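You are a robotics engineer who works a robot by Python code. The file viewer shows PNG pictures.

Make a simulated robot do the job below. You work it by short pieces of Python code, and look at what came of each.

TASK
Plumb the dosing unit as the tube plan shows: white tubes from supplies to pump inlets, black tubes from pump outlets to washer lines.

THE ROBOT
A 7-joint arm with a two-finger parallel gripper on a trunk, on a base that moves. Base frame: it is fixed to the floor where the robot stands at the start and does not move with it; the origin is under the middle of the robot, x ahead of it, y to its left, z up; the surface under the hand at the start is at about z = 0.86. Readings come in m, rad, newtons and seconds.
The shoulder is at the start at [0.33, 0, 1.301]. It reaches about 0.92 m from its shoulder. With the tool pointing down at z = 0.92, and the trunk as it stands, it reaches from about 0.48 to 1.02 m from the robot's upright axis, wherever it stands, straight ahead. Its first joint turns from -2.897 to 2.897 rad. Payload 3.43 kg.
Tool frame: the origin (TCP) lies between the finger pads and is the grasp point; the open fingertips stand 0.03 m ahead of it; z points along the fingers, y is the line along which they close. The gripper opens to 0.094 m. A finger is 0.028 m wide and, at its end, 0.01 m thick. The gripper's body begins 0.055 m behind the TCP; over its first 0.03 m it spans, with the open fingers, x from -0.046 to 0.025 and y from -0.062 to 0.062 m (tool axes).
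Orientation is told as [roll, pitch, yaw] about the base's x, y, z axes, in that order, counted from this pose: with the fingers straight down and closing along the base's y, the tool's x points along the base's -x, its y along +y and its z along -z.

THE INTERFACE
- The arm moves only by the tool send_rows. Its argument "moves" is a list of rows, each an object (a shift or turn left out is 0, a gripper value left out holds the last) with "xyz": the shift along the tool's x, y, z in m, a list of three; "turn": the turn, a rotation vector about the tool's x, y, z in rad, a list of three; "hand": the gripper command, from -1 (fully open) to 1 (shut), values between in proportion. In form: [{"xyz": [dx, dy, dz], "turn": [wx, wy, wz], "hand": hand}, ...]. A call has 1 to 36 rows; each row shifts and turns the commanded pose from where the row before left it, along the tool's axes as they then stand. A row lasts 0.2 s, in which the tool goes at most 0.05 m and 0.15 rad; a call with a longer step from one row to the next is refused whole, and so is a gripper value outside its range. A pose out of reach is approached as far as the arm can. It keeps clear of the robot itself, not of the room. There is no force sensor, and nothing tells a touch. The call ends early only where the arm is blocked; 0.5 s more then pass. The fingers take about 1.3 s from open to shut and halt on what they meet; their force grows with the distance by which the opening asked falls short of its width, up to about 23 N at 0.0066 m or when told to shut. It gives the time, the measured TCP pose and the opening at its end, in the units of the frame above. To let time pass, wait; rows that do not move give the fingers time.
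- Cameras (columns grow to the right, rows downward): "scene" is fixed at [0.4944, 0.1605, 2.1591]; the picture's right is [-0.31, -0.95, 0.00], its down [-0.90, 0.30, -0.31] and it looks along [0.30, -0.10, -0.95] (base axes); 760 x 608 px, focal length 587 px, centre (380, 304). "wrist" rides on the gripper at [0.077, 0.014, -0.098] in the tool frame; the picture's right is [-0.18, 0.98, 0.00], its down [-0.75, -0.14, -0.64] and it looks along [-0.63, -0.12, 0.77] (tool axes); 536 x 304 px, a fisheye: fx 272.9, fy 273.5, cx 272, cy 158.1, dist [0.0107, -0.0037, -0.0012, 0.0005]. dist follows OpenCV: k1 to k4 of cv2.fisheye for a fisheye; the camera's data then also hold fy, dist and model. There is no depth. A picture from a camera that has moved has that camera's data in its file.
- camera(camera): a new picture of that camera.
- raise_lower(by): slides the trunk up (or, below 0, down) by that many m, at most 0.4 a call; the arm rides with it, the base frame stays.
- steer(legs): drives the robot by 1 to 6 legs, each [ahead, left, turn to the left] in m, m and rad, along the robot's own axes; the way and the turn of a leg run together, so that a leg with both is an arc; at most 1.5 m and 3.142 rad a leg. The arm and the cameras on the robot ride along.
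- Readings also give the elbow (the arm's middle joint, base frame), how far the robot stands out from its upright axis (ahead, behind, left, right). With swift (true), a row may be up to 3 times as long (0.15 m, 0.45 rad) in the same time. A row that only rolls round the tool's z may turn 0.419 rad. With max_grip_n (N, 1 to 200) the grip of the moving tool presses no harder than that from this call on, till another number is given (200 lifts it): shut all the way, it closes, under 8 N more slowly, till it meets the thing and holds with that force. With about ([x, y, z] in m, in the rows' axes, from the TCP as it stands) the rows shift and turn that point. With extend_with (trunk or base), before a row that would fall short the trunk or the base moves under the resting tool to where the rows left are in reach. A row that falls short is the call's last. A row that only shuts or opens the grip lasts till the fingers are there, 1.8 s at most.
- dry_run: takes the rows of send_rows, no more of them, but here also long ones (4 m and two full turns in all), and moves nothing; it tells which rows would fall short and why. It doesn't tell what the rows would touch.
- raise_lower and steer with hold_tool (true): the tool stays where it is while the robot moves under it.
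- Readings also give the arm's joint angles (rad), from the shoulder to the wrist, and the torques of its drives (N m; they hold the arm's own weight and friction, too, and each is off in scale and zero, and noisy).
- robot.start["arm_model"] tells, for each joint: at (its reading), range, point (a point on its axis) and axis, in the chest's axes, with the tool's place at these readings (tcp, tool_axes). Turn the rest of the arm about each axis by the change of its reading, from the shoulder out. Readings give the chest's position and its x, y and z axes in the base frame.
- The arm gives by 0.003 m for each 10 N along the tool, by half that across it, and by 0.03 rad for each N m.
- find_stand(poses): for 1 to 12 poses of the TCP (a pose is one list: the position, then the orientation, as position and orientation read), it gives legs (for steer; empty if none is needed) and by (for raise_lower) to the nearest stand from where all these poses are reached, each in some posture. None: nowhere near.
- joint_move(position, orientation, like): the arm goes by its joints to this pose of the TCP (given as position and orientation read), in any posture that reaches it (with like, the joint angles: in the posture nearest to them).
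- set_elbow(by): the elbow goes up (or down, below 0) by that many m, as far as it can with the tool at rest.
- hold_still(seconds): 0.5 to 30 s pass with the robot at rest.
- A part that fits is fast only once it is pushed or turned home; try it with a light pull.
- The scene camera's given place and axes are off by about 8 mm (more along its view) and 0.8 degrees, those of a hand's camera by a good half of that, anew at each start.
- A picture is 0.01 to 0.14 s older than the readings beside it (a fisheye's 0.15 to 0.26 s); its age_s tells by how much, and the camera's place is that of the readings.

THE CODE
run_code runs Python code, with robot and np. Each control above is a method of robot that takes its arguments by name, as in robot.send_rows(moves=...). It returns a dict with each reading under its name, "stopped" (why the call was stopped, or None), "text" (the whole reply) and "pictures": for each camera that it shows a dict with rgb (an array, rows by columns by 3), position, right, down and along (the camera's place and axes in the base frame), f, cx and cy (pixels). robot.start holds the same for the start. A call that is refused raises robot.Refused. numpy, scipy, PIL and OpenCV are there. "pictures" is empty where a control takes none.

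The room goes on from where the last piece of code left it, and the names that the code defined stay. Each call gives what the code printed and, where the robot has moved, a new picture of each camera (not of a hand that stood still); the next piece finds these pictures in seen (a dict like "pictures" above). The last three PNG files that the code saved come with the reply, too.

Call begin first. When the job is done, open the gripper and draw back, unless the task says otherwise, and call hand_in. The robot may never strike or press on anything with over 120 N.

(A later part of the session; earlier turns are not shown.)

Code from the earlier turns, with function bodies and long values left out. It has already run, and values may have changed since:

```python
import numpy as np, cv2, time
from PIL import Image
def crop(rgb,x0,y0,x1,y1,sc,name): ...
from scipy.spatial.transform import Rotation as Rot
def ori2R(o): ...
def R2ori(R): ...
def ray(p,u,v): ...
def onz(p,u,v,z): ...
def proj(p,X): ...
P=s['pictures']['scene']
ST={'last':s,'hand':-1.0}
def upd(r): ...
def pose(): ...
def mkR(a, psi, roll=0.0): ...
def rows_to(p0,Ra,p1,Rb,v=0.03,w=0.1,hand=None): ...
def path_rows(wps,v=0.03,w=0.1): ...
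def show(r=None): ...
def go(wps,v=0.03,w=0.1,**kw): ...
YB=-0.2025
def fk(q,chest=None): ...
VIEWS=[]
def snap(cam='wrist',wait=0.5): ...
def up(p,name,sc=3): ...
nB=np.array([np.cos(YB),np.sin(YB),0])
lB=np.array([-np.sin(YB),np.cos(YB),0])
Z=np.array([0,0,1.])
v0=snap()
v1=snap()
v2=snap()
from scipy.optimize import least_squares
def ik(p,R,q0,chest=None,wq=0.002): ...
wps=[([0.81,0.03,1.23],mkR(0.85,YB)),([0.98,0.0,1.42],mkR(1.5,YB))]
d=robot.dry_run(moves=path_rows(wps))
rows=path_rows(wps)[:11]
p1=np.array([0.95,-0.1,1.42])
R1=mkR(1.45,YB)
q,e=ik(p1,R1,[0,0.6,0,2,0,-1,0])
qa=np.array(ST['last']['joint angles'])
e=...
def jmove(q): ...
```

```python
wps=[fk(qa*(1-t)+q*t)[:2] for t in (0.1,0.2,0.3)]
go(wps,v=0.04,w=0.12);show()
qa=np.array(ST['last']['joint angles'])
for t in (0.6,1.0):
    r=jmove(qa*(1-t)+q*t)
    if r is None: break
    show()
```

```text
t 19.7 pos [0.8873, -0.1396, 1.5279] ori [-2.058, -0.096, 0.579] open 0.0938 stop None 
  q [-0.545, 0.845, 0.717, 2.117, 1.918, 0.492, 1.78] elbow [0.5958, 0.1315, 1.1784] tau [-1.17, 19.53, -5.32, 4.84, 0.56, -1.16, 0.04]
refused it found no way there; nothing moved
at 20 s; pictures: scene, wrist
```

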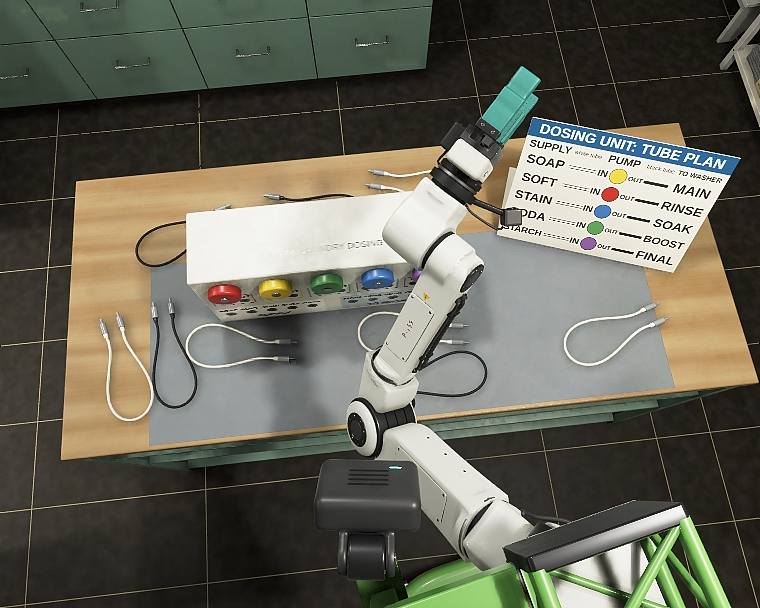

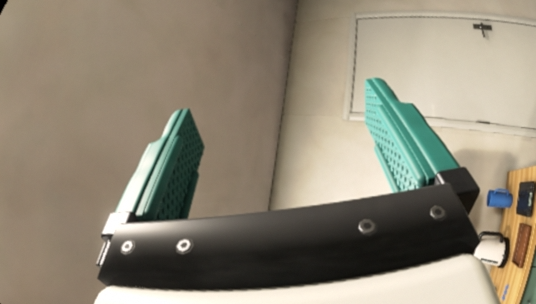

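```python
from PIL import ImageDraw
p,R=pose()
c0=p-0.06*R[:,2]
dv=P['position']-c0;dv/=np.linalg.norm(dv)
yv=dv*np.sign(dv@R[:,1]);zv=R[:,2]-yv*(yv@R[:,2]);zv/=np.linalg.norm(zv);Rn=np.stack([np.cross(yv,zv),yv,zv],1)
print(Rot.from_matrix(R.T@Rn).as_rotvec())
go([(p,Rn)]);show()
sc=snap('scene')
def rect(p,O,ex,ey,xr,yr,res,grid=None,name=None,interp=cv2.INTER_CUBIC):
    xs=np.arange(xr[0],xr[1],res*np.sign(xr[1]-xr[0]));ys=np.arange(yr[0],yr[1],res*np.sign(yr[1]-yr[0]))
    X,Y=np.meshgrid(xs,ys)
    W=np.array(O)+X.reshape(-1,1)*ex+Y.reshape(-1,1)*ey
    uv=proj(p,W).reshape(X.shape+(2,)).astype(np.float32)
    im=cv2.remap(np.ascontiguousarray(p['rgb']),uv[...,0],uv[...,1],interp)
    if grid:
        I=Image.fromarray(im);D=ImageDraw.Draw(I,'RGBA')
        for g in np.arange(np.ceil(min(xr)/grid),np.floor(max(xr)/grid)+1)*grid:
            k=(g-xr[0])/(res*np.sign(xr[1]-xr[0]));D.line([(k,0),(k,len(ys))],fill=(255,0,0,70));D.text((k+2,2),'%d'%round(g*1000),fill=(255,255,0,255))
        for g in np.arange(np.ceil(min(yr)/grid),np.floor(max(yr)/grid)+1)*grid:
            k=(g-yr[0])/(res*np.sign(yr[1]-yr[0]));D.line([(0,k),(len(xs),k)],fill=(255,0,0,70));D.text((2,k+2),'%d'%round(g*1000),fill=(255,255,0,255))
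        im=np.array(I)
    if name: Image.fromarray(im).save(name)
    return im
p,R=pose()
rect(sc,p,R[:,2],R[:,0],(-0.26,0.06),(-0.09,0.13),0.0003,grid=0.02,name='a.png');
```

```text
[0.0633 0.0041 0.1305]
t 20.6 pos [0.8859, -0.1388, 1.5281] ori [-2.129, -0.21, 0.64] open 0.0938 stop None 
  q [-0.567, 0.845, 0.749, 2.107, 1.833, 0.407, 1.991] elbow [0.5964, 0.1384, 1.1752] tau [-1.88, 18.71, -5.05, 5.05, 0.52, -1.17, 0.15]
at 21 s; pictures: scene, wrist, a.png
```

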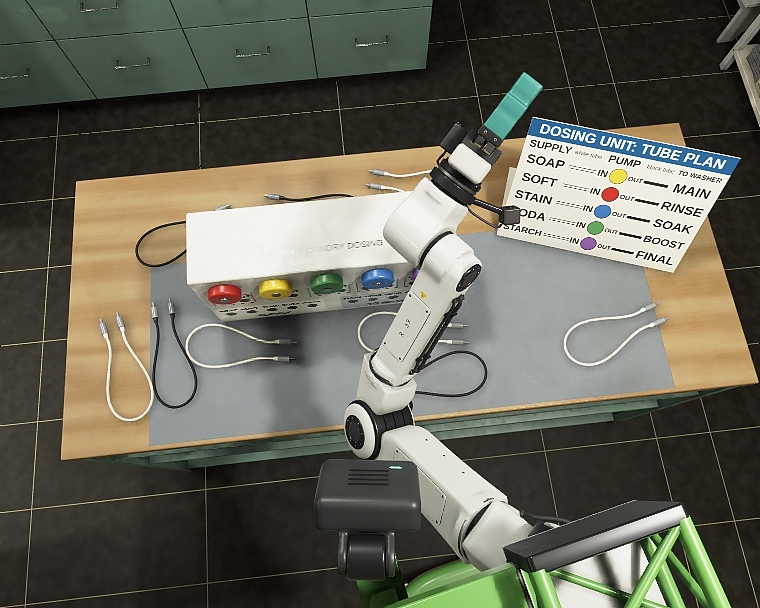

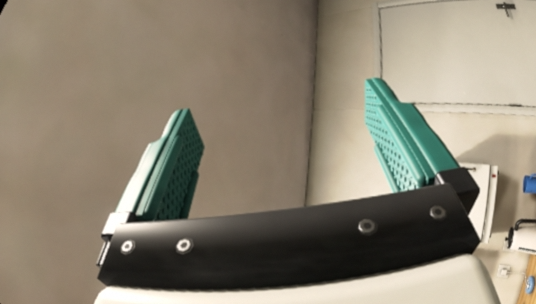

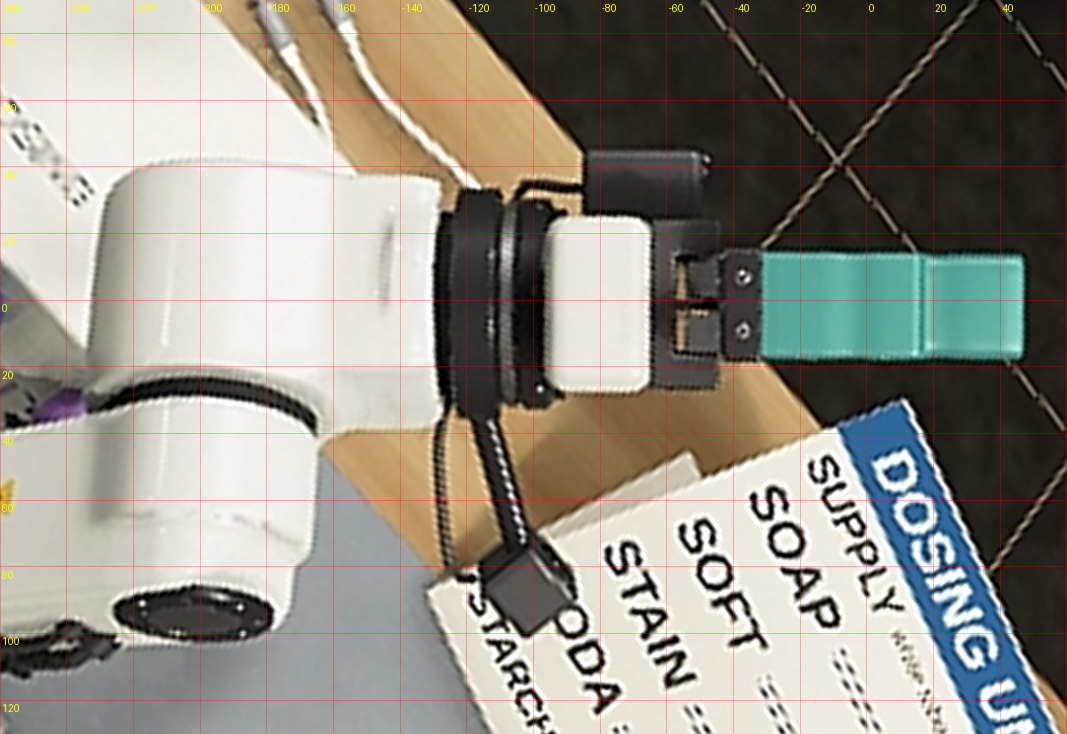

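```python
qa=np.array(ST['last']['joint angles'])
wps=[fk(qa*(1-t)+q*t)[:2] for t in np.linspace(0.1,1,10)]
rows=path_rows(wps,v=0.04,w=0.14);print(len(rows))
d=robot.dry_run(moves=rows[:36]);print(d['text'])
if 'every row' in d['text']:
    go(wps,v=0.04,w=0.14);show()
```

```text
39
every row is in reach
t 29.9 pos [0.9516, -0.1017, 1.4186] ori [0.009, -1.452, -0.21] open 0.0938 stop None 
  q [0.115, 0.717, -0.148, 2.033, -0.192, -1.318, 0.171] elbow [0.6023, -0.0237, 1.1449] tau [-1.92, 20.42, 0.6, 6.04, -0.41, 0.87, 0.17]
at 30 s; pictures: scene, wrist
```

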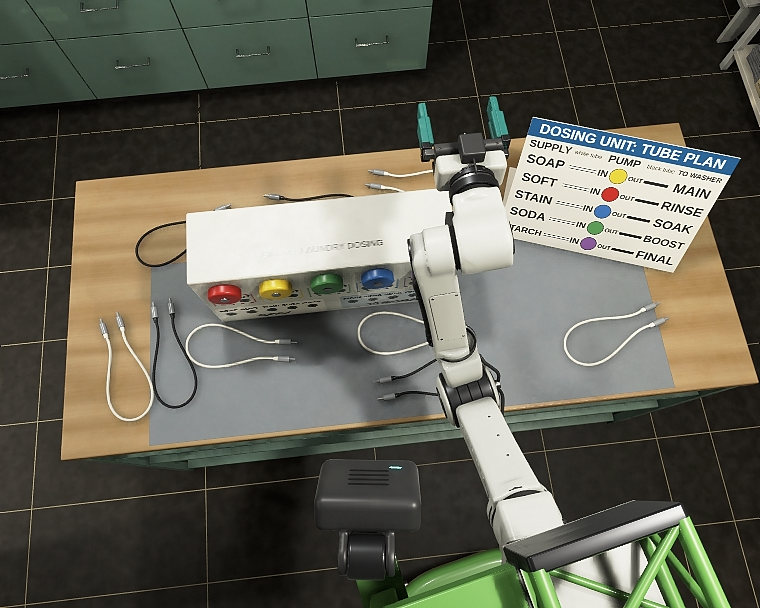

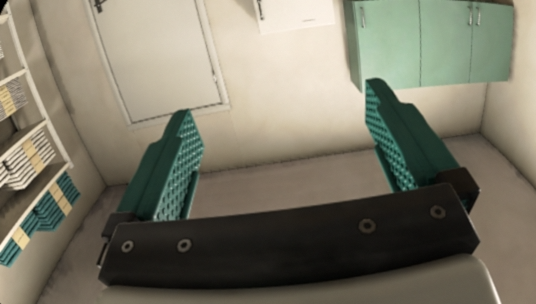

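```python
def U(x,y,sc=3): # from enlarged upright picture to raw pixel
    return 535-((x+0.5)/sc-0.5),303-((y+0.5)/sc-0.5)
def tri(obs):
    A=np.zeros((3,3));b=np.zeros(3)
    for p,(u,v) in obs:
        o,d=ray(p,u,v);M=np.eye(3)-np.outer(d,d);A+=M;b+=M@o
    return np.linalg.solve(A,b)
obs={'SOAP':[(v0,U(240,705)),(v1,U(484,735))],'SOFT':[(v0,U(323,700)),(v1,U(599,722)),(v2,U(61,750))],'STAIN':[(v0,U(415,694)),(v1,U(719,705)),(v2,U(125,751))],
'SODA':[(v1,U(838,684)),(v2,U(199,751))],'STARCH':[(v0,U(622,671)),(v1,U(953,662)),(v2,U(284,749))],
'MAIN':[(v0,U(842,637)),(v1,U(1153,613)),(v2,U(486,735))],'RINSE':[(v0,U(948,618)),(v1,U(1237,590)),(v2,U(601,722))],'SOAK':[(v1,U(1309,567)),(v2,U(720,706))],
'FINAL':[(v0,U(1135,577)),(v1,U(1372,547)),(v2,U(839,686))],'BOOST':[(v0,U(1214,556)),(v1,U(1426,528)),(v2,U(953,662))],
'rO':[(v0,U(267,528)),(v1,U(558,523))],'yI':[(v1,U(724,498)),(v2,U(74,585))],'yO':[(v1,U(854,479)),(v2,U(150,576))],'gI':[(v0,U(644,475)),(v2,U(264,563))],
'bI':[(v0,U(910,437)),(v1,U(1230,416))],'bO':[(v1,U(1308,402)),(v2,U(647,511))],'pI':[(v1,U(1389,386)),(v2,U(814,485))],'pO':[(v1,U(1443,378)),(v2,U(938,466))]}
for k,o in obs.items():
    X=tri(o);print(k,X,np.array([X@nB,X@lB]))
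```

```text
SOAP [0.9493 0.3693 0.9158] [0.8556 0.5527]
SOFT [0.9416 0.3255 0.9149] [0.8569 0.5082]
STAIN [0.9322 0.2814 0.915 ] [0.8566 0.4631]
SODA [0.9232 0.2371 0.9147] [0.8566 0.418 ]
STARCH [0.9139 0.1933 0.915 ] [0.8563 0.3732]
MAIN [0.8957 0.1053 0.9152] [0.8562 0.2833]
RINSE [0.8863 0.0613 0.9152] [0.8559 0.2383]
SOAK [0.877  0.0174 0.9152] [0.8556 0.1934]
FINAL [ 0.8676 -0.026   0.9157] [0.8551 0.149 ]
BOOST [ 0.8583 -0.0695  0.9164] [0.8547 0.1046]
rO [0.9391 0.3234 0.9958] [0.8549 0.5057]
yI [0.9292 0.2687 0.9948] [0.8562 0.4501]
yO [0.9207 0.2253 0.9946] [0.8566 0.4059]
gI [0.9115 0.1713 0.9945] [0.8584 0.3511]
bI [0.8879 0.0742 0.996 ] [0.8549 0.2513]
bO [0.879  0.0303 0.9952] [0.8549 0.2065]
pI [ 0.868  -0.0246  0.9956] [0.8552 0.1505]
pO [ 0.8582 -0.0666  0.9953] [0.8541 0.1074]
at 30 s; pictures: none, as the robot has not moved
```

```python
PORT={}
for i,k in enumerate(['SOAP','SOFT','STAIN','SODA','STARCH']): PORT[k]=(0.225-0.045*i,0.915)
for i,k in enumerate(['MAIN','RINSE','SOAK','FINAL','BOOST']): PORT[k]=(-0.045-0.045*i,0.915)
for i,k in enumerate('rygbp'):
    PORT[k+'I']=(0.2-0.1*i+0.022,0.995);PORT[k+'O']=(0.2-0.1*i-0.022,0.995)
FACE={'O':0.856*nB+0.3283*lB,'n':nB.copy(),'l':lB.copy(),'yaw':YB}
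def B(d,u,z): # d: distance in front of the face, u: to the left of centre
    return FACE['O']-d*FACE['n']+u*FACE['l']+z*Z
def toB(X):
    X=np.array(X)-FACE['O'];return np.array([-X@FACE['n'],X@FACE['l'],X[...,2]]).T
print(toB(pose()[0]))
cal=[]
plan=[(0.10,-0.15,1.20,0.9,0,0),(0.09,-0.15,1.03,0.8,0,0),(0.07,-0.12,0.97,0.8,0.3,0),(0.06,-0.1,1.0,0.45,-0.2,0.2),(0.07,0.0,0.98,0.8,0,-0.3),(0.07,0.0,0.98,0.8,0,0.3),(0.05,0.02,0.95,0.8,0,0),
      (0.08,0.1,1.0,0.8,-0.35,0),(0.08,0.12,1.0,0.7,0.35,0),(0.06,0.15,0.96,0.8,0,0),(0.14,0.05,1.0,0.7,0,0)]
for i,(d,u,z,a,dy,ro) in enumerate(plan):
    r=go([(B(d,u,z),mkR(a,YB+dy,ro))],v=0.035,w=0.12)
    print(i,toB(pose()[0]),r['joint angles'],r['stopped'])
    if r['stopped']: break
    if i>0: cal.append(snap())
```

```text
[-0.0966 -0.2365  1.4186]
0 [ 0.1002 -0.1488  1.1988] [-0.145, 0.209, -0.274, 2.407, -0.445, -1.801, 0.349] None
1 [ 0.0905 -0.1503  1.0295] [-0.106, -0.059, -0.229, 2.129, -0.387, -1.361, 0.468] None
2 [ 0.0716 -0.12    0.9699] [-0.091, -0.068, -0.187, 1.988, -0.159, -1.133, 0.178] None
3 [ 0.0576 -0.0999  1.0029] [-0.134, 0.176, -0.201, 1.923, -0.124, -1.635, 0.754] None
4 [ 0.0695 -0.0004  0.9796] [-0.316, 0.215, -0.429, 1.569, -0.696, -1.457, 0.794] None
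5 [ 0.0713 -0.0003  0.9808] [-0.243, 0.061, -0.339, 1.81, -0.394, -1.131, 0.953] None
6 [0.0506 0.0204 0.9491] [-0.298, 0.201, -0.386, 1.529, -0.56, -1.218, 0.962] None
7 [0.0811 0.0993 1.0006] [-0.531, 0.443, -0.415, 1.321, -0.627, -1.621, 1.403] None
8 [0.0793 0.1206 1.0008] [-0.354, 0.328, -0.478, 1.606, -0.293, -1.354, 0.688] None
9 [0.0617 0.1488 0.9588] [-0.485, 0.452, -0.485, 1.206, -0.539, -1.292, 1.234] None
10 [0.1377 0.0505 1.0019] [-0.415, 0.164, -0.44, 1.789, -0.532, -1.557, 0.963] None
at 51 s; pictures: scene, wrist
```

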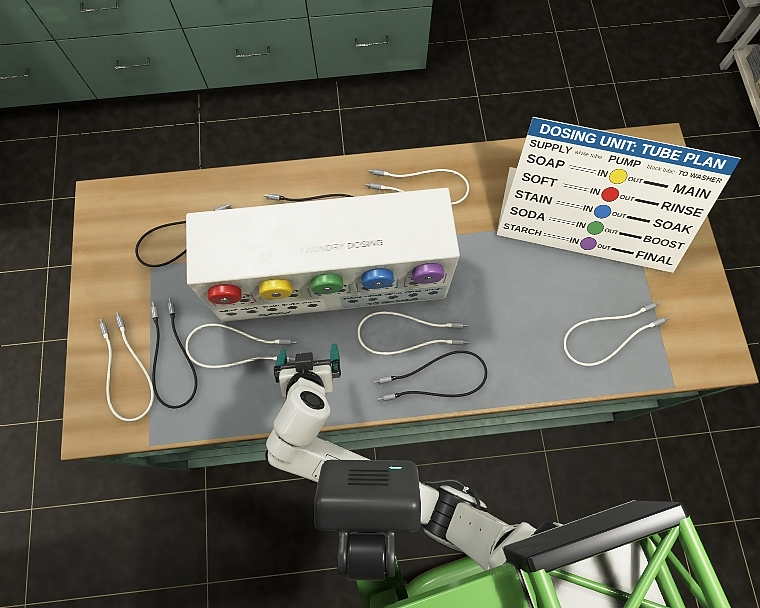

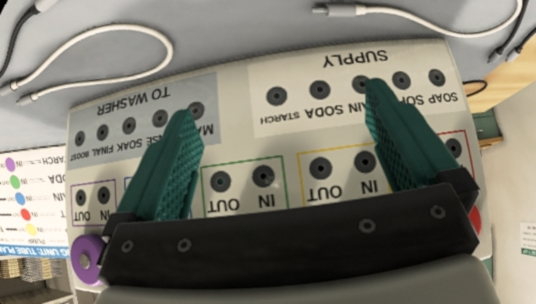

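```python
from scipy.ndimage import map_coordinates
def gray(p):
    if 'g' not in p: p['g']=p['rgb'].astype(float).mean(2)
    return p['g']
def sample(p,W,img=None):
    uv=proj(p,W.reshape(-1,3));img=gray(p) if img is None else img
    return map_coordinates(img,[uv[:,1],uv[:,0]],order=1,cval=np.nan).reshape(W.shape[:-1])
def fitport(p,k,search=0.007,rad=0.0105,minin=0.7):
    u0,z0=PORT[k];ang=np.linspace(0,2*np.pi,48,endpoint=False);cs=np.stack([np.cos(ang),np.sin(ang)],1)
    def W(uz): return FACE['O']+uz[...,0:1]*FACE['l']+uz[...,1:2]*Z
    uv=proj(p,B(0,u0,z0))[0]
    if not(12<uv[0]<524 and 12<uv[1]<292): return None
    g=np.arange(-search,search+1e-9,0.001);C=np.stack(np.meshgrid(g,g),-1).reshape(-1,2)+[u0,z0]
    a=sample(p,W(C[:,None,:]+cs*(rad-0.003)));b=sample(p,W(C[:,None,:]+cs*(rad+0.003)))
    sc=np.nanmean(np.clip(b-a,-40,60),1)
    if not np.isfinite(sc).all(): return None
    c=C[np.argmax(sc)]
    rs=np.arange(rad-0.0045,rad+0.0046,0.0002)
    for it in range(2):
        pr=sample(p,W(c+cs[:,None,:]*rs[None,:,None]))
        lo=pr[:,:5].mean(1);hi=pr[:,-5:].mean(1)
        ok=(hi-lo>40)&(hi>0.8*np.nanpercentile(hi,75))&(np.abs(lo-np.nanmedian(lo))<20)
        if ok.mean()<minin: return None
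        re=rs[-1]+0.0001-0.0002*((pr-lo[:,None])/(hi-lo+1e-9)[:,None]).sum(1)
        E=c+cs[ok]*re[ok,None]
        f=least_squares(lambda x:(np.linalg.norm(E-x[:2],axis=1)-x[2])*1000,[c[0],c[1],rad],loss='soft_l1',f_scale=0.2,x_scale=0.001)
        c=f.x[:2]
    rms=np.sqrt(np.mean(f.fun**2))
    if rms>0.45 or abs(f.x[2]-rad)>0.0015: return None
    return dict(uv=proj(p,W(c))[0],c=c,r=f.x[2],rms=rms,frac=ok.mean())
allv=[v0,v1,v2]+cal
for p in allv:
    p['det']={k:d for k in PORT for d in [fitport(p,k,minin=0.9)] if d}
    print(p['id'],len(p['det']),np.mean([d['r'] for d in p['det'].values()]).round(4),np.mean([d['c']-PORT[k] for k,d in p['det'].items()],0))
# mount as given
def mount(p):
    Rc=np.stack([p['right'],p['down'],p['along']],1);return p['R'].T@(p['position']-p['tcp']),p['R'].T@Rc
for p in allv[:4]: print(mount(p)[0],Rot.from_matrix(mount(p)[1]).as_rotvec())
rect(cal[-1],FACE['O'],FACE['l'],Z,(0.28,-0.28),(1.06,0.85),0.0004,name='a.png');
```

```text
0 10 0.0108 [0.0003 0.0009]
1 13 0.0108 [-0.0006 -0.0003]
2 10 0.0109 [-0.     -0.0004]
4 8 0.0109 [0.0004 0.0005]
5 9 0.0108 [0.0008 0.0004]
6 5 0.0109 [0.0023 0.0012]
7 9 0.0108 [0.0001 0.0001]
8 7 0.011 [0.0023 0.    ]
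9 9 0.0108 [ 0.0022 -0.0002]
10 10 0.0107 [0.0033 0.002 ]
11 7 0.0109 [ 0.0006 -0.    ]
12 9 0.0108 [0.0015 0.001 ]
13 10 0.0109 [0.0006 0.001 ]
[ 0.0784  0.0151 -0.0986] [-0.5043 -0.6107  1.6769]
[ 0.0778  0.013  -0.0983] [-0.5036 -0.6073  1.6762]
[ 0.0772  0.0126 -0.0974] [-0.5094 -0.6072  1.6769]
[ 0.0766  0.0132 -0.0985] [-0.5049 -0.6084  1.6764]
at 51 s; pictures: a.png
```

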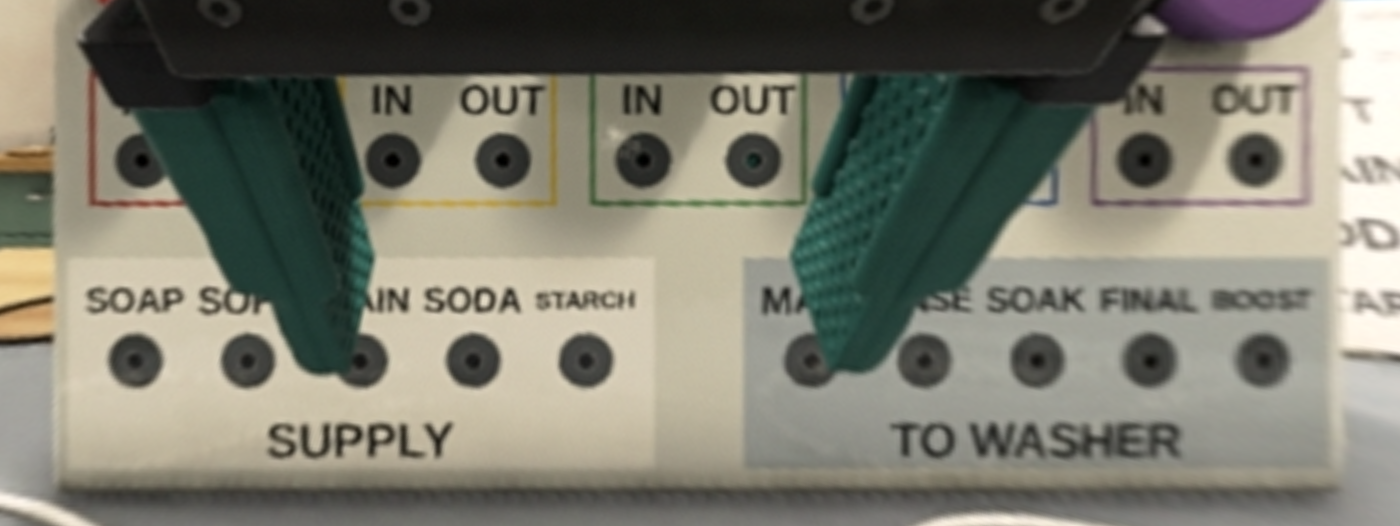

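```python
def withpose(p,c,Rc):
    o={k:v for k,v in p.items()};o['position']=c;o['right'],o['down'],o['along']=Rc[:,0],Rc[:,1],Rc[:,2];return o
def campose(p): return np.array(p['position']),np.stack([p['right'],p['down'],p['along']],1)
def orth(M):
    u,_,vt=np.linalg.svd(M);return u@vt
def pnp(p,det,sp=0.02,sr=0.1,spx=0.15):
    c0,Rc0=campose(p);Rc0=orth(Rc0);ks=list(det);X=np.array([B(0,*PORT[k]) for k in ks]);uv=np.array([det[k]['uv'] for k in ks])
    def f(x):
        o=withpose(p,c0+x[:3],Rot.from_rotvec(x[3:]).as_matrix()@Rc0)
        return np.r_[((proj(o,X)-uv)/spx).ravel(),x[:3]/sp,x[3:]/sr]
    r=least_squares(f,np.zeros(6),x_scale=[.001]*3+[.005]*3,loss='soft_l1',f_scale=2)
    return c0+r.x[:3],Rot.from_rotvec(r.x[3:]).as_matrix()@Rc0,np.sqrt(np.mean(r.fun[:-6]**2))*spx,r.fun[:-6].reshape(-1,2)*spx
for p in allv:
    p['pc'],p['pR'],e,res=pnp(p,p['det']);print(p['id'],round(e,3),end='; ')
print()
tm=np.mean([mount(p)[0] for p in allv],0);Rm=orth(np.mean([mount(p)[1] for p in allv],0))
def src_tcp(p): return p['tcp'],p['R']
def src_cam(p):
    c,Rc=campose(p);R=orth(Rc)@Rm.T;return c-R@tm,R
def src_avg(p):
    a,b=src_tcp(p),src_cam(p);return (a[0]+b[0])/2,orth(a[1]+b[1])
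def handeye(src,views):
    def f(x):
        out=[]
        Rf=Rot.from_rotvec([0,0,x[9]]).as_matrix()
        for p in views:
            t,R=src(p);c=t+R@(tm+x[:3]);Rc=R@Rot.from_rotvec(x[3:6]).as_matrix()@Rm
            c2=Rf@(p['pc']-FACE['O'])+FACE['O']+x[6:9];R2=Rf@p['pR']
            # compare at the TCP
            tt=-(Rot.from_rotvec(x[3:6]).as_matrix()@Rm).T@(tm+x[:3])
            out.append(np.r_[((c2+R2@tt)-t)*1000,Rot.from_matrix(R2@Rc.T).as_rotvec()*300])
        return np.r_[np.array(out).ravel(),x[:3]/0.01]
    r=least_squares(f,np.zeros(10),x_scale=0.001);res=r.fun[:-3].reshape(-1,6)
    cov=np.linalg.inv(r.jac.T@r.jac)*np.mean(res**2)
    return r.x,res,np.sqrt(np.diag(cov))
for nm,src in (('tcp',src_tcp),('cam',src_cam),('avg',src_avg)):
    x,res,sd=handeye(src,allv);print(nm,x,'\n sd',sd,'\n rms',res.std(0))
print(res.round(1))
```

```text
0 0.034; 1 0.027; 2 0.039; 4 0.037; 5 0.03; 6 0.016; 7 0.031; 8 0.046; 9 0.021; 10 0.037; 11 0.032; 12 0.032; 13 0.044; 
tcp [-0.0024 -0.0058 -0.0007 -0.0046 -0.002  -0.0041  0.0014 -0.0037  0.0026  0.0041] 
 sd [0.0012 0.0011 0.0013 0.0015 0.0008 0.0016 0.0012 0.0011 0.0013 0.0019] 
 rms [0.9611 0.5164 0.702  0.2843 1.4859 0.3296]
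cam [-0.0024 -0.0041 -0.0031 -0.0054 -0.0019 -0.0051  0.0003 -0.0015  0.0045  0.0054] 
 sd [0.0011 0.001  0.0012 0.0013 0.0007 0.0015 0.0011 0.001  0.0012 0.0018] 
 rms [0.5374 0.4626 0.5356 0.3402 1.5875 0.2295]
avg [-0.0024 -0.0049 -0.0019 -0.005  -0.0019 -0.0046  0.0009 -0.0026  0.0035  0.0048] 
 sd [0.0011 0.001  0.0012 0.0013 0.0007 0.0014 0.0011 0.001  0.0012 0.0017] 
 rms [0.6422 0.3176 0.5371 0.2331 1.5252 0.212 ]
[[-0.4  0.3 -0.4 -0.1  0.5 -0.1]
 [-0.9  0.6  0.3 -0.1  0.1  0.1]
 [ 0.9  0.   1.1  0.   0.2 -0. ]
 [ 1.1 -0.2  0.6 -0.1  0.8  0.1]
 [ 0.7 -0.4  0.6  0.2  0.8 -0.2]
 [ 0.1 -0.3 -0.1 -0.   0.4  0.1]
 [-0.6  0.3 -0.1  0.   0.4  0.1]
 [-1.   0.3 -0.7 -0.7 -5.2 -0.3]
 [ 0.1 -0.2  0.4 -0.1  0.3 -0.4]
 [ 0.1 -0.6 -0.8  0.2  0.7 -0.1]
 [-0.7  0.  -0.1  0.3  0.7  0.1]
 [ 0.2  0.  -0.2  0.1  0.1 -0.1]
 [ 0.3  0.1 -0.5  0.1  0.4 -0.6]]
at 51 s; pictures: none, as the robot has not moved
```

```python
print(list(VIEWS[8]['det']))
good=[p for p in allv if p['id']!=8]
x,res,sd=handeye(src_avg,good);print(x,'\n sd',sd,'\n rms',res.std(0))
TM=tm+x[:3];RM=Rot.from_rotvec(x[3:6]).as_matrix()@Rm
Rf=Rot.from_rotvec([0,0,x[9]]).as_matrix()
FACE={'O':FACE['O']+x[6:9],'n':Rf@FACE['n'],'l':Rf@FACE['l'],'yaw':FACE['yaw']+x[9]}
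print(FACE,TM)
YB=FACE['yaw']
def fix(p):
    if 'raw' not in p:
        p['raw']=campose(p);t,R=src_avg(p);p['tcp'],p['R']=t,R
    t,R=p['tcp'],p['R'];Rc=R@RM
    p['position']=t+R@TM;p['right'],p['down'],p['along']=Rc[:,0],Rc[:,1],Rc[:,2];return p
for p in allv: fix(p)
def wsnap(wait=0.5): return fix(snap('wrist',wait))
# plug of the white tube at front left, and black tube in front
print(toB(onz(P,285,342,0.865)),toB(onz(P,283,358,0.865)))
go([(B(0.10,0.10,0.95),mkR(0.5,YB))]);w1=wsnap()
go([(B(0.08,0.12,0.92),mkR(0.1,YB))]);w2=wsnap();show()
up(w2,'a.png',2)
rect(w2,B(0,0,0.866)-Z*FACE['O'][2],FACE['l'],-FACE['n'],(0.2,0.04),(0.03,0.15),0.00015,grid=0.01,name='b.png');
```

```text
['STAIN', 'SODA', 'STARCH', 'SOAK', 'FINAL', 'BOOST', 'gI']
[-0.0023 -0.004  -0.0012 -0.0029 -0.0005 -0.0023  0.0011 -0.0023  0.0027  0.002 ] 
 sd [0.0006 0.0005 0.0006 0.0006 0.0003 0.0007 0.0005 0.0005 0.0007 0.0009] 
 rms [0.4262 0.3896 0.5259 0.166  0.2665 0.2105]
{'O': array([0.9056, 0.1471, 0.0027]), 'n': array([ 0.98  , -0.1992,  0.    ]), 'l': array([0.1992, 0.98  , 0.    ]), 'yaw': np.float64(-0.20049093517889113)} [ 0.0751  0.0102 -0.0993]
[0.0502 0.1068 0.8623] [0.0868 0.1137 0.8623]
t 54.3 pos [0.8512, 0.28, 0.9226] ori [0.001, -0.103, -0.205] open 0.0938 stop None 
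  q [-0.457, 0.592, -0.304, 1.141, 0.087, -1.648, 0.93] elbow [0.5357, 0.116, 1.1136] tau [-1.46, 21.13, 1.1, 9.2, -0.89, -0.08, 0.13]
at 54 s; pictures: scene, wrist, a.png, b.png
```

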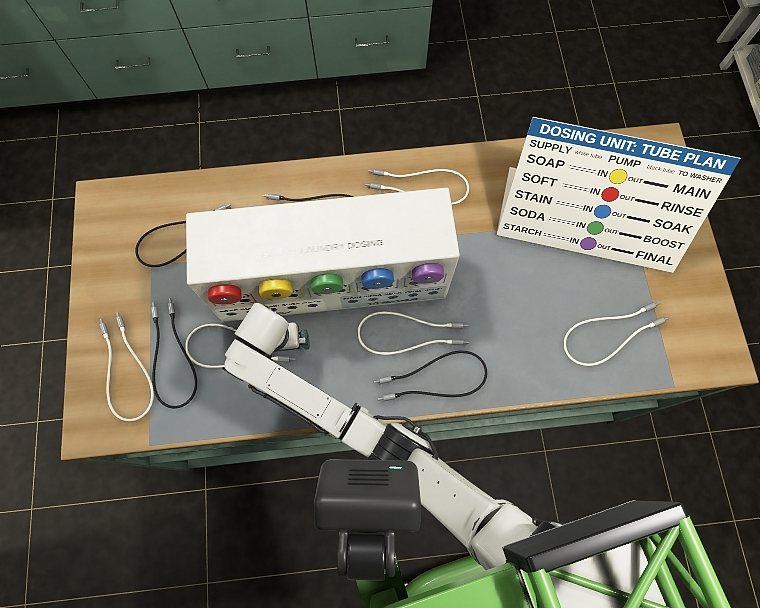

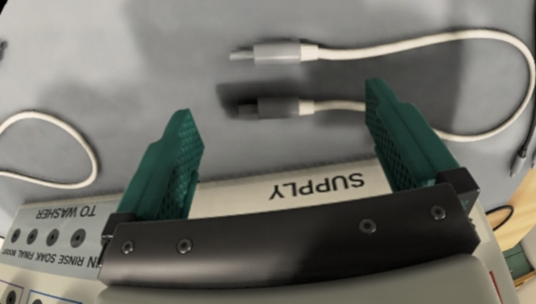

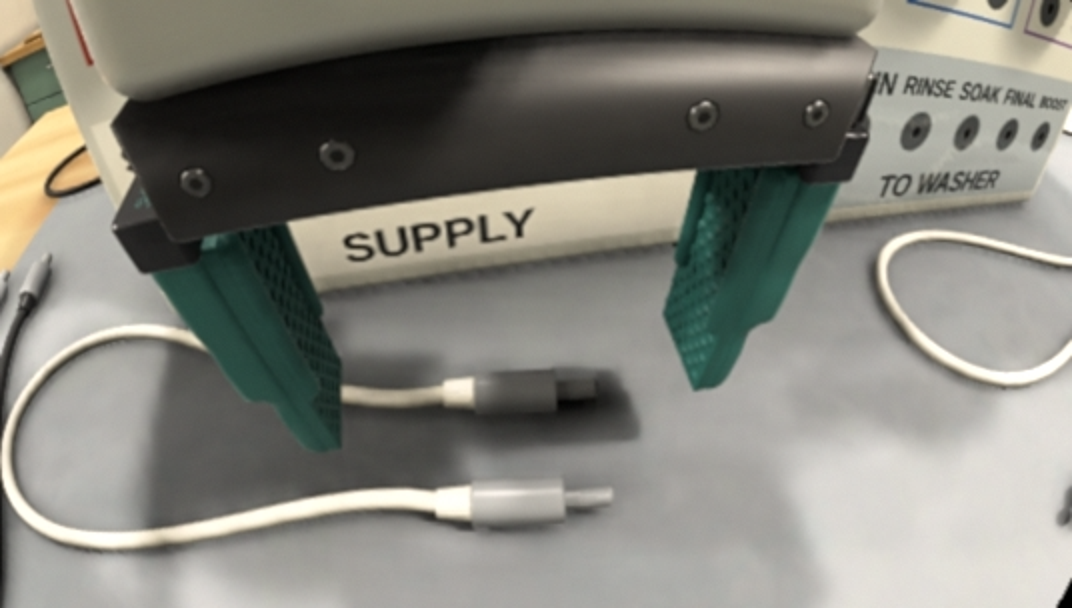

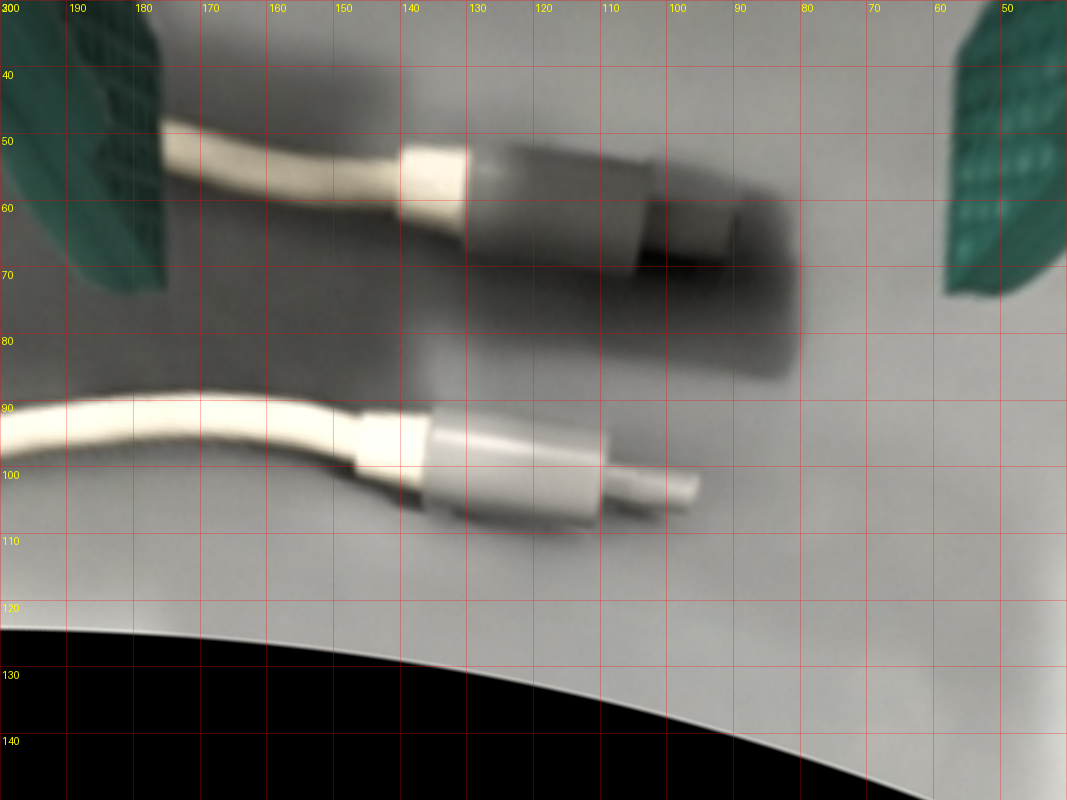

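```python
from scipy.ndimage import gaussian_filter
from scipy.optimize import minimize
# plug: origin at the shoulder (front end of the body), e = direction of the tip
PARTS={'tip':(0.0,0.014,0.0025),'body':(-0.026,0.0,0.0065),'boot':(-0.036,-0.026,0.0045)}
def hidden(c,X,S,e,parts,fing=None):
    # is the segment X->c blocked by a part?
    D=c-X;D/=np.linalg.norm(D,axis=1)[:,None];hid=np.zeros(len(X),bool)
    a0=(X-S)@e;ad=D@e;Xp=X-S-a0[:,None]*e;Dp=D-ad[:,None]*e
    A=(Dp**2).sum(1)+1e-12;Bq=(Xp*Dp).sum(1)
    for (s0,s1,r) in parts.values():
        r=r-0.0002;s0+=0.0002;s1-=0.0002
        disc=Bq**2-A*((Xp**2).sum(1)-r*r);ok=disc>0;sq=np.sqrt(np.maximum(disc,0))
        t0=(-Bq-sq)/A;t1=(-Bq+sq)/A
        adn=np.where(np.abs(ad)<1e-9,1e-9,ad);ta=(s0-a0)/adn;tb=(s1-a0)/adn
        lo=np.maximum(np.maximum(t0,np.minimum(ta,tb)),0);hi=np.minimum(t1,np.maximum(ta,tb))
        hid|=ok&(hi>lo)
    if fing is not None:
        t,R,op=fing;Xl=(X-t)@R;Dl=D@R;Dl=np.where(np.abs(Dl)<1e-9,1e-9,Dl)
        for sg in (1,-1):
          for (z0,z1,th) in ((0.0,0.0305,0.0105),(-0.06,0.004,0.018)):
            ys=sorted([sg*(op/2+0.0003),sg*(op/2+th)])
            b0=np.array([-0.0145,ys[0],z0]);b1=np.array([0.0145,ys[1],z1])
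            ta=(b0-Xl)/Dl;tb=(b1-Xl)/Dl
            hid|=np.minimum(ta,tb).max(1).clip(0)<np.maximum(ta,tb).min(1)
    return hid
def outline(p,S,e,parts=PARTS,fing=None,step=0.0008):
    c=np.array(p['position']);v=c-S;va=v@e;w=v-va*e;dist=np.linalg.norm(w);w/=dist;sd=np.cross(e,w)
    X=[];T=[];K=[]
    for nm,(s0,s1,r) in parts.items():
        ph=np.arccos(min(1,r/dist))
        ss=np.linspace(s0+0.0007,s1-0.0007,int((s1-s0)/step))
        for sg in (1,-1):
            X.append(S+ss[:,None]*e+r*(np.cos(ph)*w+sg*np.sin(ph)*sd));T.append(np.tile(e,(len(ss),1)));K+=[nm+('L' if sg>0 else 'R')]*len(ss)
        an=np.linspace(-np.pi,np.pi,int(2*np.pi*r/step),endpoint=False)
        for s_,tag in ((s0,'0'),(s1,'1')):
            X.append(S+s_*e+r*(np.cos(an)[:,None]*w+np.sin(an)[:,None]*sd));T.append(-np.sin(an)[:,None]*w+np.cos(an)[:,None]*sd);K+=[nm+tag]*len(an)
    X=np.vstack(X);T=np.vstack(T);K=np.array(K);vis=~hidden(c,X,S,e,parts,fing)
    uv=proj(p,X);t=proj(p,X+T*1e-4)-uv;wl=np.linalg.norm(t,axis=1);t/=wl[:,None]+1e-12
    return uv,np.stack([-t[:,1],t[:,0]],1),wl*step/1e-4*vis,K
def grads(p,sig):
    key=('gr',sig)
    if key not in p:
        L=np.sqrt(p['rgb'].astype(float)+8)*10
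        p[key]=[(gaussian_filter(L[...,c],sig,order=(0,1)),gaussian_filter(L[...,c],sig,order=(1,0))) for c in range(3)]
    return p[key]
def escore(p,S,e,sig=0.7,parts=PARTS,fing=None,skip=()):
    uv,n,w,K=outline(p,S,e,parts,fing);m=w>0
    for k in skip: m&=K!=k
    uv,n,w=uv[m],n[m],w[m];g=0
    for gx,gy in grads(p,sig):
        g=g+(map_coordinates(gx,uv.T[::-1],order=1)*n[:,0]+map_coordinates(gy,uv.T[::-1],order=1)*n[:,1])**2
    return (w*(g/3+0.05)**0.3).sum()/max(w.sum(),1)
def edir(psi,el=0.0): return np.array([np.cos(psi)*np.cos(el),np.sin(psi)*np.cos(el),np.sin(el)])
def overlay(p,items,name=None,half=45,sc=8,fing=None,cen=None,gam=0.75,marks=()):
    cen=proj(p,items[0][0]-0.01*items[0][1])[0] if cen is None else cen
    u0,v0=int(cen[0])-half,int(cen[1])-half
    M=np.array([[1/sc,0,u0-0.5+0.5/sc],[0,1/sc,v0-0.5+0.5/sc]])
    im=cv2.warpAffine(np.ascontiguousarray(p['rgb']),M,(2*half*sc,2*half*sc),flags=cv2.INTER_CUBIC|cv2.WARP_INVERSE_MAP)
    im=(255*(im/255.)**gam).astype(np.uint8)
    for (S,e) in items:
        uv,n,w,K=outline(p,S,e,fing=fing)
        for (u,v) in uv[w>0]: cv2.circle(im,(int(round((u-u0+0.5)*sc)),int(round((v-v0+0.5)*sc))),1,(255,0,0),-1)
    for X in marks:
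        u,v=proj(p,X)[0];cv2.drawMarker(im,(int(round((u-u0+0.5)*sc)),int(round((v-v0+0.5)*sc))),(0,255,255),cv2.MARKER_CROSS,9,1)
    im=np.ascontiguousarray(im[::-1,::-1]) if p.get('model')=='fisheye' else im
    if name: Image.fromarray(im).save(name)
    return im
def nm(f,x0,sc,it=400):
    x0=np.array(x0,float);sim=np.vstack([x0,x0+np.diag(sc)])
    r=minimize(f,x0,method='Nelder-Mead',options=dict(initial_simplex=sim,maxfev=it,xatol=1e-5,fatol=1e-5));return r.x,r.fun
FACE['O'][2]=0.0
for k in PORT: PORT[k]=(PORT[k][0],PORT[k][1]+0.0027)
S0=B(0.1025,0.1095,0.866);ps=YB-np.pi/2-0.1
S0=onz(w2,*proj(w2,B(0.1025,0.1095,0.866))[0],0.868)
f=lambda x,sg:-sum(escore(p,x[:3],edir(x[3]),sg) for p in (w1,w2))
x=np.r_[S0,ps]
x,_=nm(lambda x:-escore(w2,np.r_[x[:2],0.868],edir(x[3]),1.0),x,[.001,.001,.001,.03]);x[2]=0.868
print(x,proj(w1,x[:3]))
Image.fromarray(np.hstack([overlay(p,[(x[:3],edir(x[3]))],half=55,sc=6) for p in (w1,w2)])).save('a.png')
```

```text
[ 0.8273  0.2754  0.868  -1.9157] [[278.7164  20.6414]]
at 54 s; pictures: a.png
```

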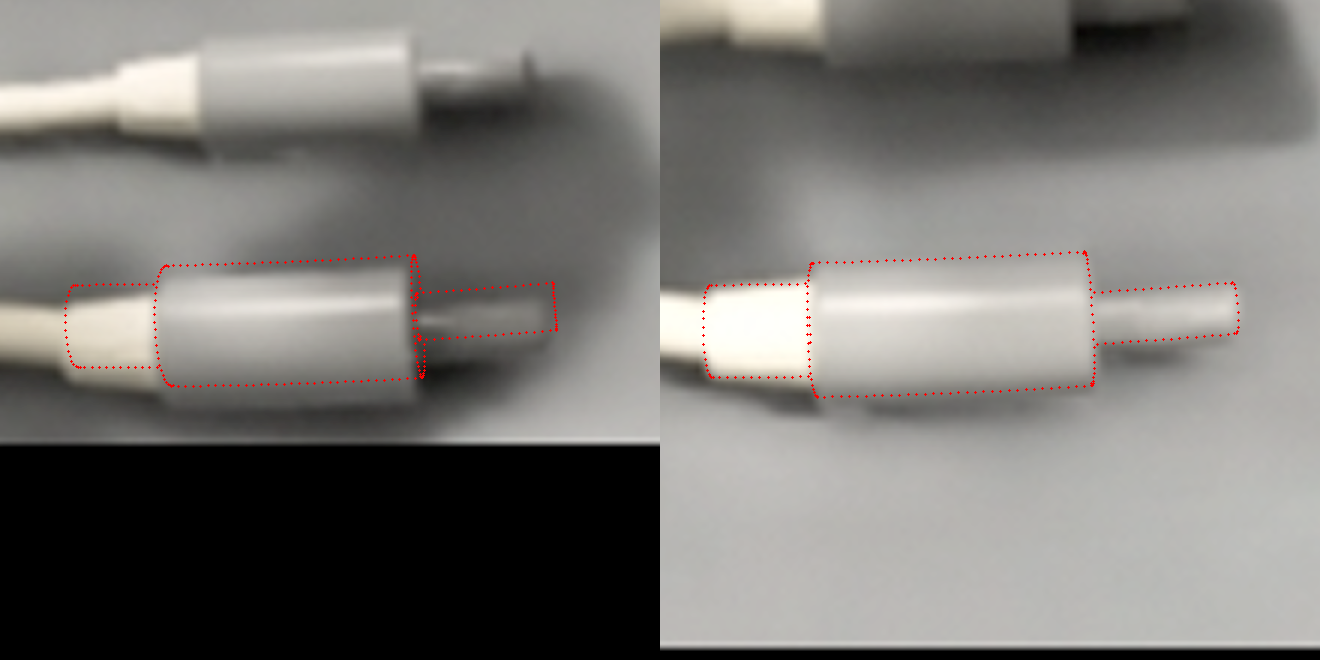

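```python
def refine(p,minin=0.8,skip=(),verbose=True,search=0.005):
    fix(p)
    det={k:d for k in PORT if k not in skip for d in [fitport(p,k,rad=0.0108,minin=minin,search=search)] if d};p['det']=det
    if len(det)==0:
        if verbose: print('no ports')
        return p
    c0,Rc0=campose(p);ks=list(det);X=np.array([B(0,*PORT[k]) for k in ks]);uv=np.array([det[k]['uv'] for k in ks])
    spx=np.array([0.07 if det[k]['frac']>0.9 else 0.15 for k in ks])[:,None]
    def mk(x):
        R=Rot.from_rotvec(x[3:]).as_matrix()@p['R'];t=p['tcp']+x[:3];return t,R
    def f(x):
        t,R=mk(x);o=withpose(p,t+R@TM,R@RM)
        return np.r_[((proj(o,X)-uv)/spx).ravel(),x[:3]/0.0008,x[3:]/0.0015]
    r=least_squares(f,np.zeros(6),x_scale=0.001,loss='soft_l1',f_scale=2)
    t,R=mk(r.x);p['t2'],p['R2']=t,R;Rc=R@RM
    p['position']=t+R@TM;p['right'],p['down'],p['along']=Rc[:,0],Rc[:,1],Rc[:,2];p['corr']=r.x
    if verbose: print('ports',len(ks),'rms px %.3f'%np.sqrt(np.mean((r.fun[:-6].reshape(-1,2)*spx)**2)),'corr mm/mrad',(r.x*1000).round(1))
    return p
for p in (w1,w2): refine(p)
best=[]
for z0 in (0.864,0.866,0.868):
    S=onz(w2,*proj(w2,x[:3])[0],z0)
    best.append(nm(lambda x:-sum(escore(p,x[:3],edir(x[3]),0.6) for p in (w1,w2)),np.r_[S,x[3]],[.0007,.0007,.0007,.02]))
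    print(best[-1])
xb=min(best,key=lambda b:b[1])[0]
def mkparts(y): return {'tip':(0,y[0],y[1]),'body':(-y[2],0,y[3]),'boot':(-y[2]-y[4],-y[2],y[5])}
y,fv=nm(lambda y:-sum(escore(p,y[:3],edir(y[3]),0.5,parts=mkparts(y[4:])) for p in (w1,w2)),np.r_[xb,0.014,0.0025,0.026,0.0065,0.010,0.0045],[.0005]*3+[.01]+[.0004]*6,it=1500)
print(y*1000,fv)
```

```text
ports 9 rms px 0.035 corr mm/mrad [-0.2 -0.4  0.8 -1.1 -0.6 -1. ]
ports 4 rms px 0.034 corr mm/mrad [-0.8  0.  -0.2 -0.6  0.2 -0.4]
(array([ 0.8269,  0.2757,  0.8668, -1.9112]), np.float64(-6.407265684821427))
(array([ 0.8269,  0.2757,  0.8668, -1.9118]), np.float64(-6.407264754683745))
(array([ 0.8269,  0.2757,  0.8668, -1.9111]), np.float64(-6.407264434620016))
[  826.8092   275.8706   867.614  -1908.1649    13.3712     1.9098    25.3441     6.075     10.4        4.6342] -6.207852440052939
at 54 s; pictures: none, as the robot has not moved
```

```python
def hand_for(op): return float(np.clip(1-2*op/0.094,-1,1))
def grip(op=None,n=1,**kw):
    h=1.0 if op is None else hand_for(op);ST['hand']=h
    return upd(robot.send_rows(moves=[{'hand':h}]+[{}]*n,**kw))
go([(B(0.10,0.0,0.96),mkR(0.785,YB))])
fa=wsnap();grip(0.03);fb=wsnap();grip(0.013);fc=wsnap();show()
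def tooldraw(p,cen,half=40,sc=8):
    o=withpose(p,TM,RM);op=p['open']
    mk=[np.array([x,sg*op/2,0.03]) for x in (-0.014,0.014) for sg in (1,-1)]+[np.array([0.014,sg*(op/2+0.01),0.03]) for sg in (1,-1)]
    return overlay(o,[],cen=proj(o,cen)[0],half=half,sc=sc,marks=mk)
print(fa['open'],fb['open'],fc['open'])
Image.fromarray(np.vstack([np.hstack([tooldraw(fa,[0,0.05,0.03],40,6),tooldraw(fa,[0,-0.05,0.03],40,6)]),np.hstack([tooldraw(fb,[0,0,0.03],60,4),tooldraw(fc,[0,0,0.03],40,6)])])).save('a.png')
```

```text
t 60.4 pos [0.8064, 0.1656, 0.9614] ori [-0.008, -0.783, -0.19] open 0.0123 stop None 
  q [-0.312, 0.066, -0.372, 1.733, -0.581, -1.29, 0.901] elbow [0.3834, 0.0328, 1.0322] tau [-1.54, 11.7, 0.42, 9.34, -1.2, 0.32, 0.11]
0.0938 0.0293 0.0123
at 60 s; pictures: scene, wrist, a.png
```

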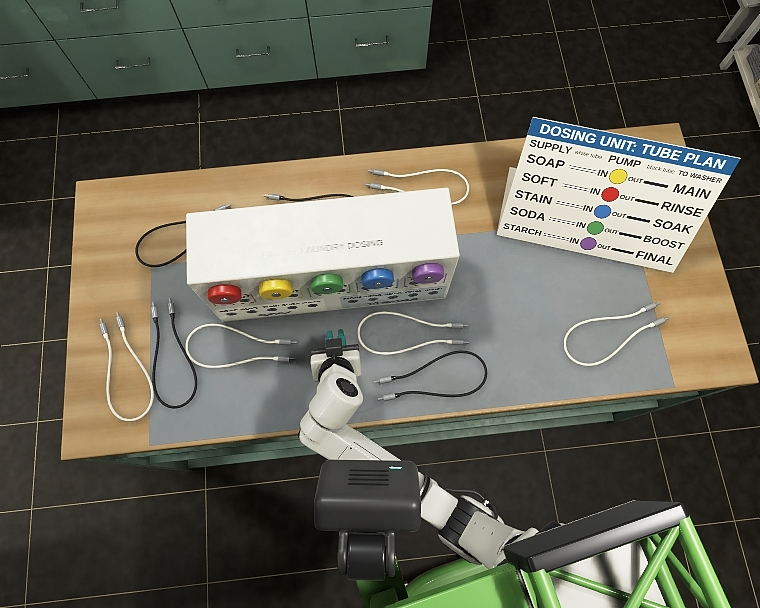

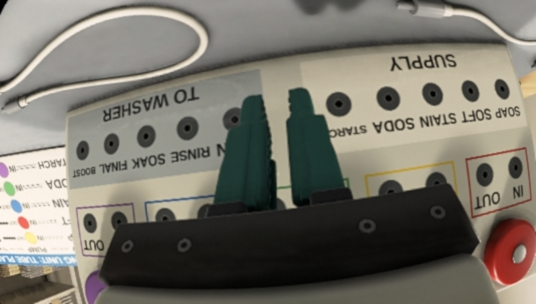

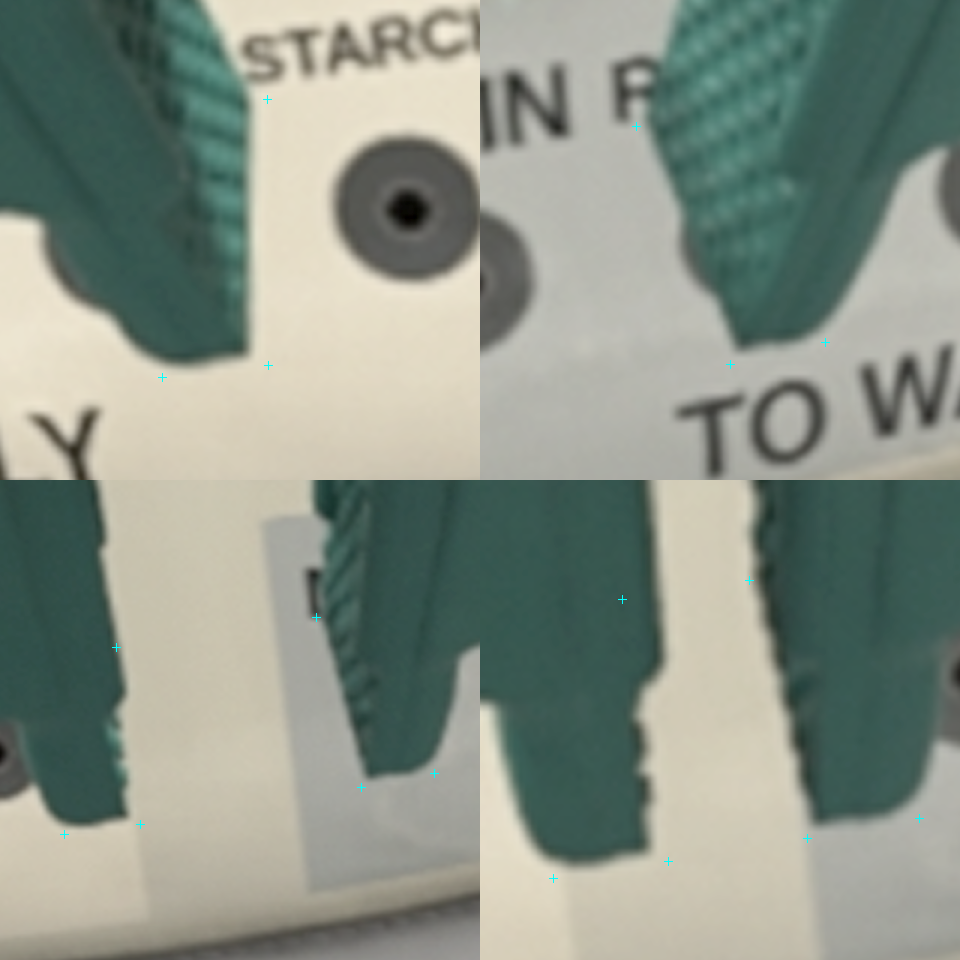

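```python
go([(B(0.13,0.0,1.02),mkR(0.785,YB))])
def base(): return np.array(ST['last']['robot x, y, heading'])
def showbase():
    b=base();print('base',b,'in B',toB([b[0],b[1],0])[:2],'rel yaw %.3f'%(b[2]-YB),'chest',toB(ST['last']['chest position']),'out',ST['last']['stands out'],ST['last']['stopped'])
def drive(d,u,hold=True,yaw=None):
    b=base();X=B(d,u,0)[:2]-b[:2];c,s_=np.cos(b[2]),np.sin(b[2])
    legs=[[float(c*X[0]+s_*X[1]),float(-s_*X[0]+c*X[1]),0.0]]
    if yaw is not None: legs.append([0,0,float((yaw-b[2]+np.pi)%(2*np.pi)-np.pi)])
    upd(robot.steer(legs=legs,hold_tool=hold));showbase()
showbase()
upd(robot.steer(legs=[[0,0,float(YB-base()[2])]],hold_tool=True));showbase()
drive(0.88,0.05)
upd(robot.raise_lower(by=-0.06,hold_tool=True));showbase();show()
p=refine(wsnap())
```

```text
base [-0.003  -0.0018  0.004 ] in B [ 0.8608 -0.3269] rel yaw 0.204 chest [ 0.5348 -0.2595  1.4007] out [0.811, 0.45, 0.313, 0.341] None
base [-0.      0.0019 -0.204 ] in B [ 0.8586 -0.3227] rel yaw -0.004 chest [ 0.5268 -0.3274  1.4007] out [0.758, 0.45, 0.405, 0.348] None
base [ 0.0551  0.3686 -0.209 ] in B [0.8776 0.0477] rel yaw -0.009 chest [0.5487 0.0458 1.3998] out [0.781, 0.45, 0.327, 0.322] None
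base [ 0.0551  0.3685 -0.209 ] in B [0.8776 0.0476] rel yaw -0.009 chest [0.5476 0.0463 1.3429] out [0.781, 0.45, 0.327, 0.322] None
t 73.3 pos [0.7778, 0.1691, 1.0193] ori [0.0, -0.782, -0.21] open 0.0123 stop None 
  q [-0.098, -0.093, 0.03, 2.395, -0.047, -1.518, 0.052] elbow [0.3814, 0.3028, 0.9744] tau [-1.59, 7.16, 0.37, 8.08, -0.59, 0.72, 0.16]
ports 13 rms px 0.041 corr mm/mrad [ 0.5 -0.   0.2 -0.3 -1.   1.4]
at 74 s; pictures: scene, wrist
```

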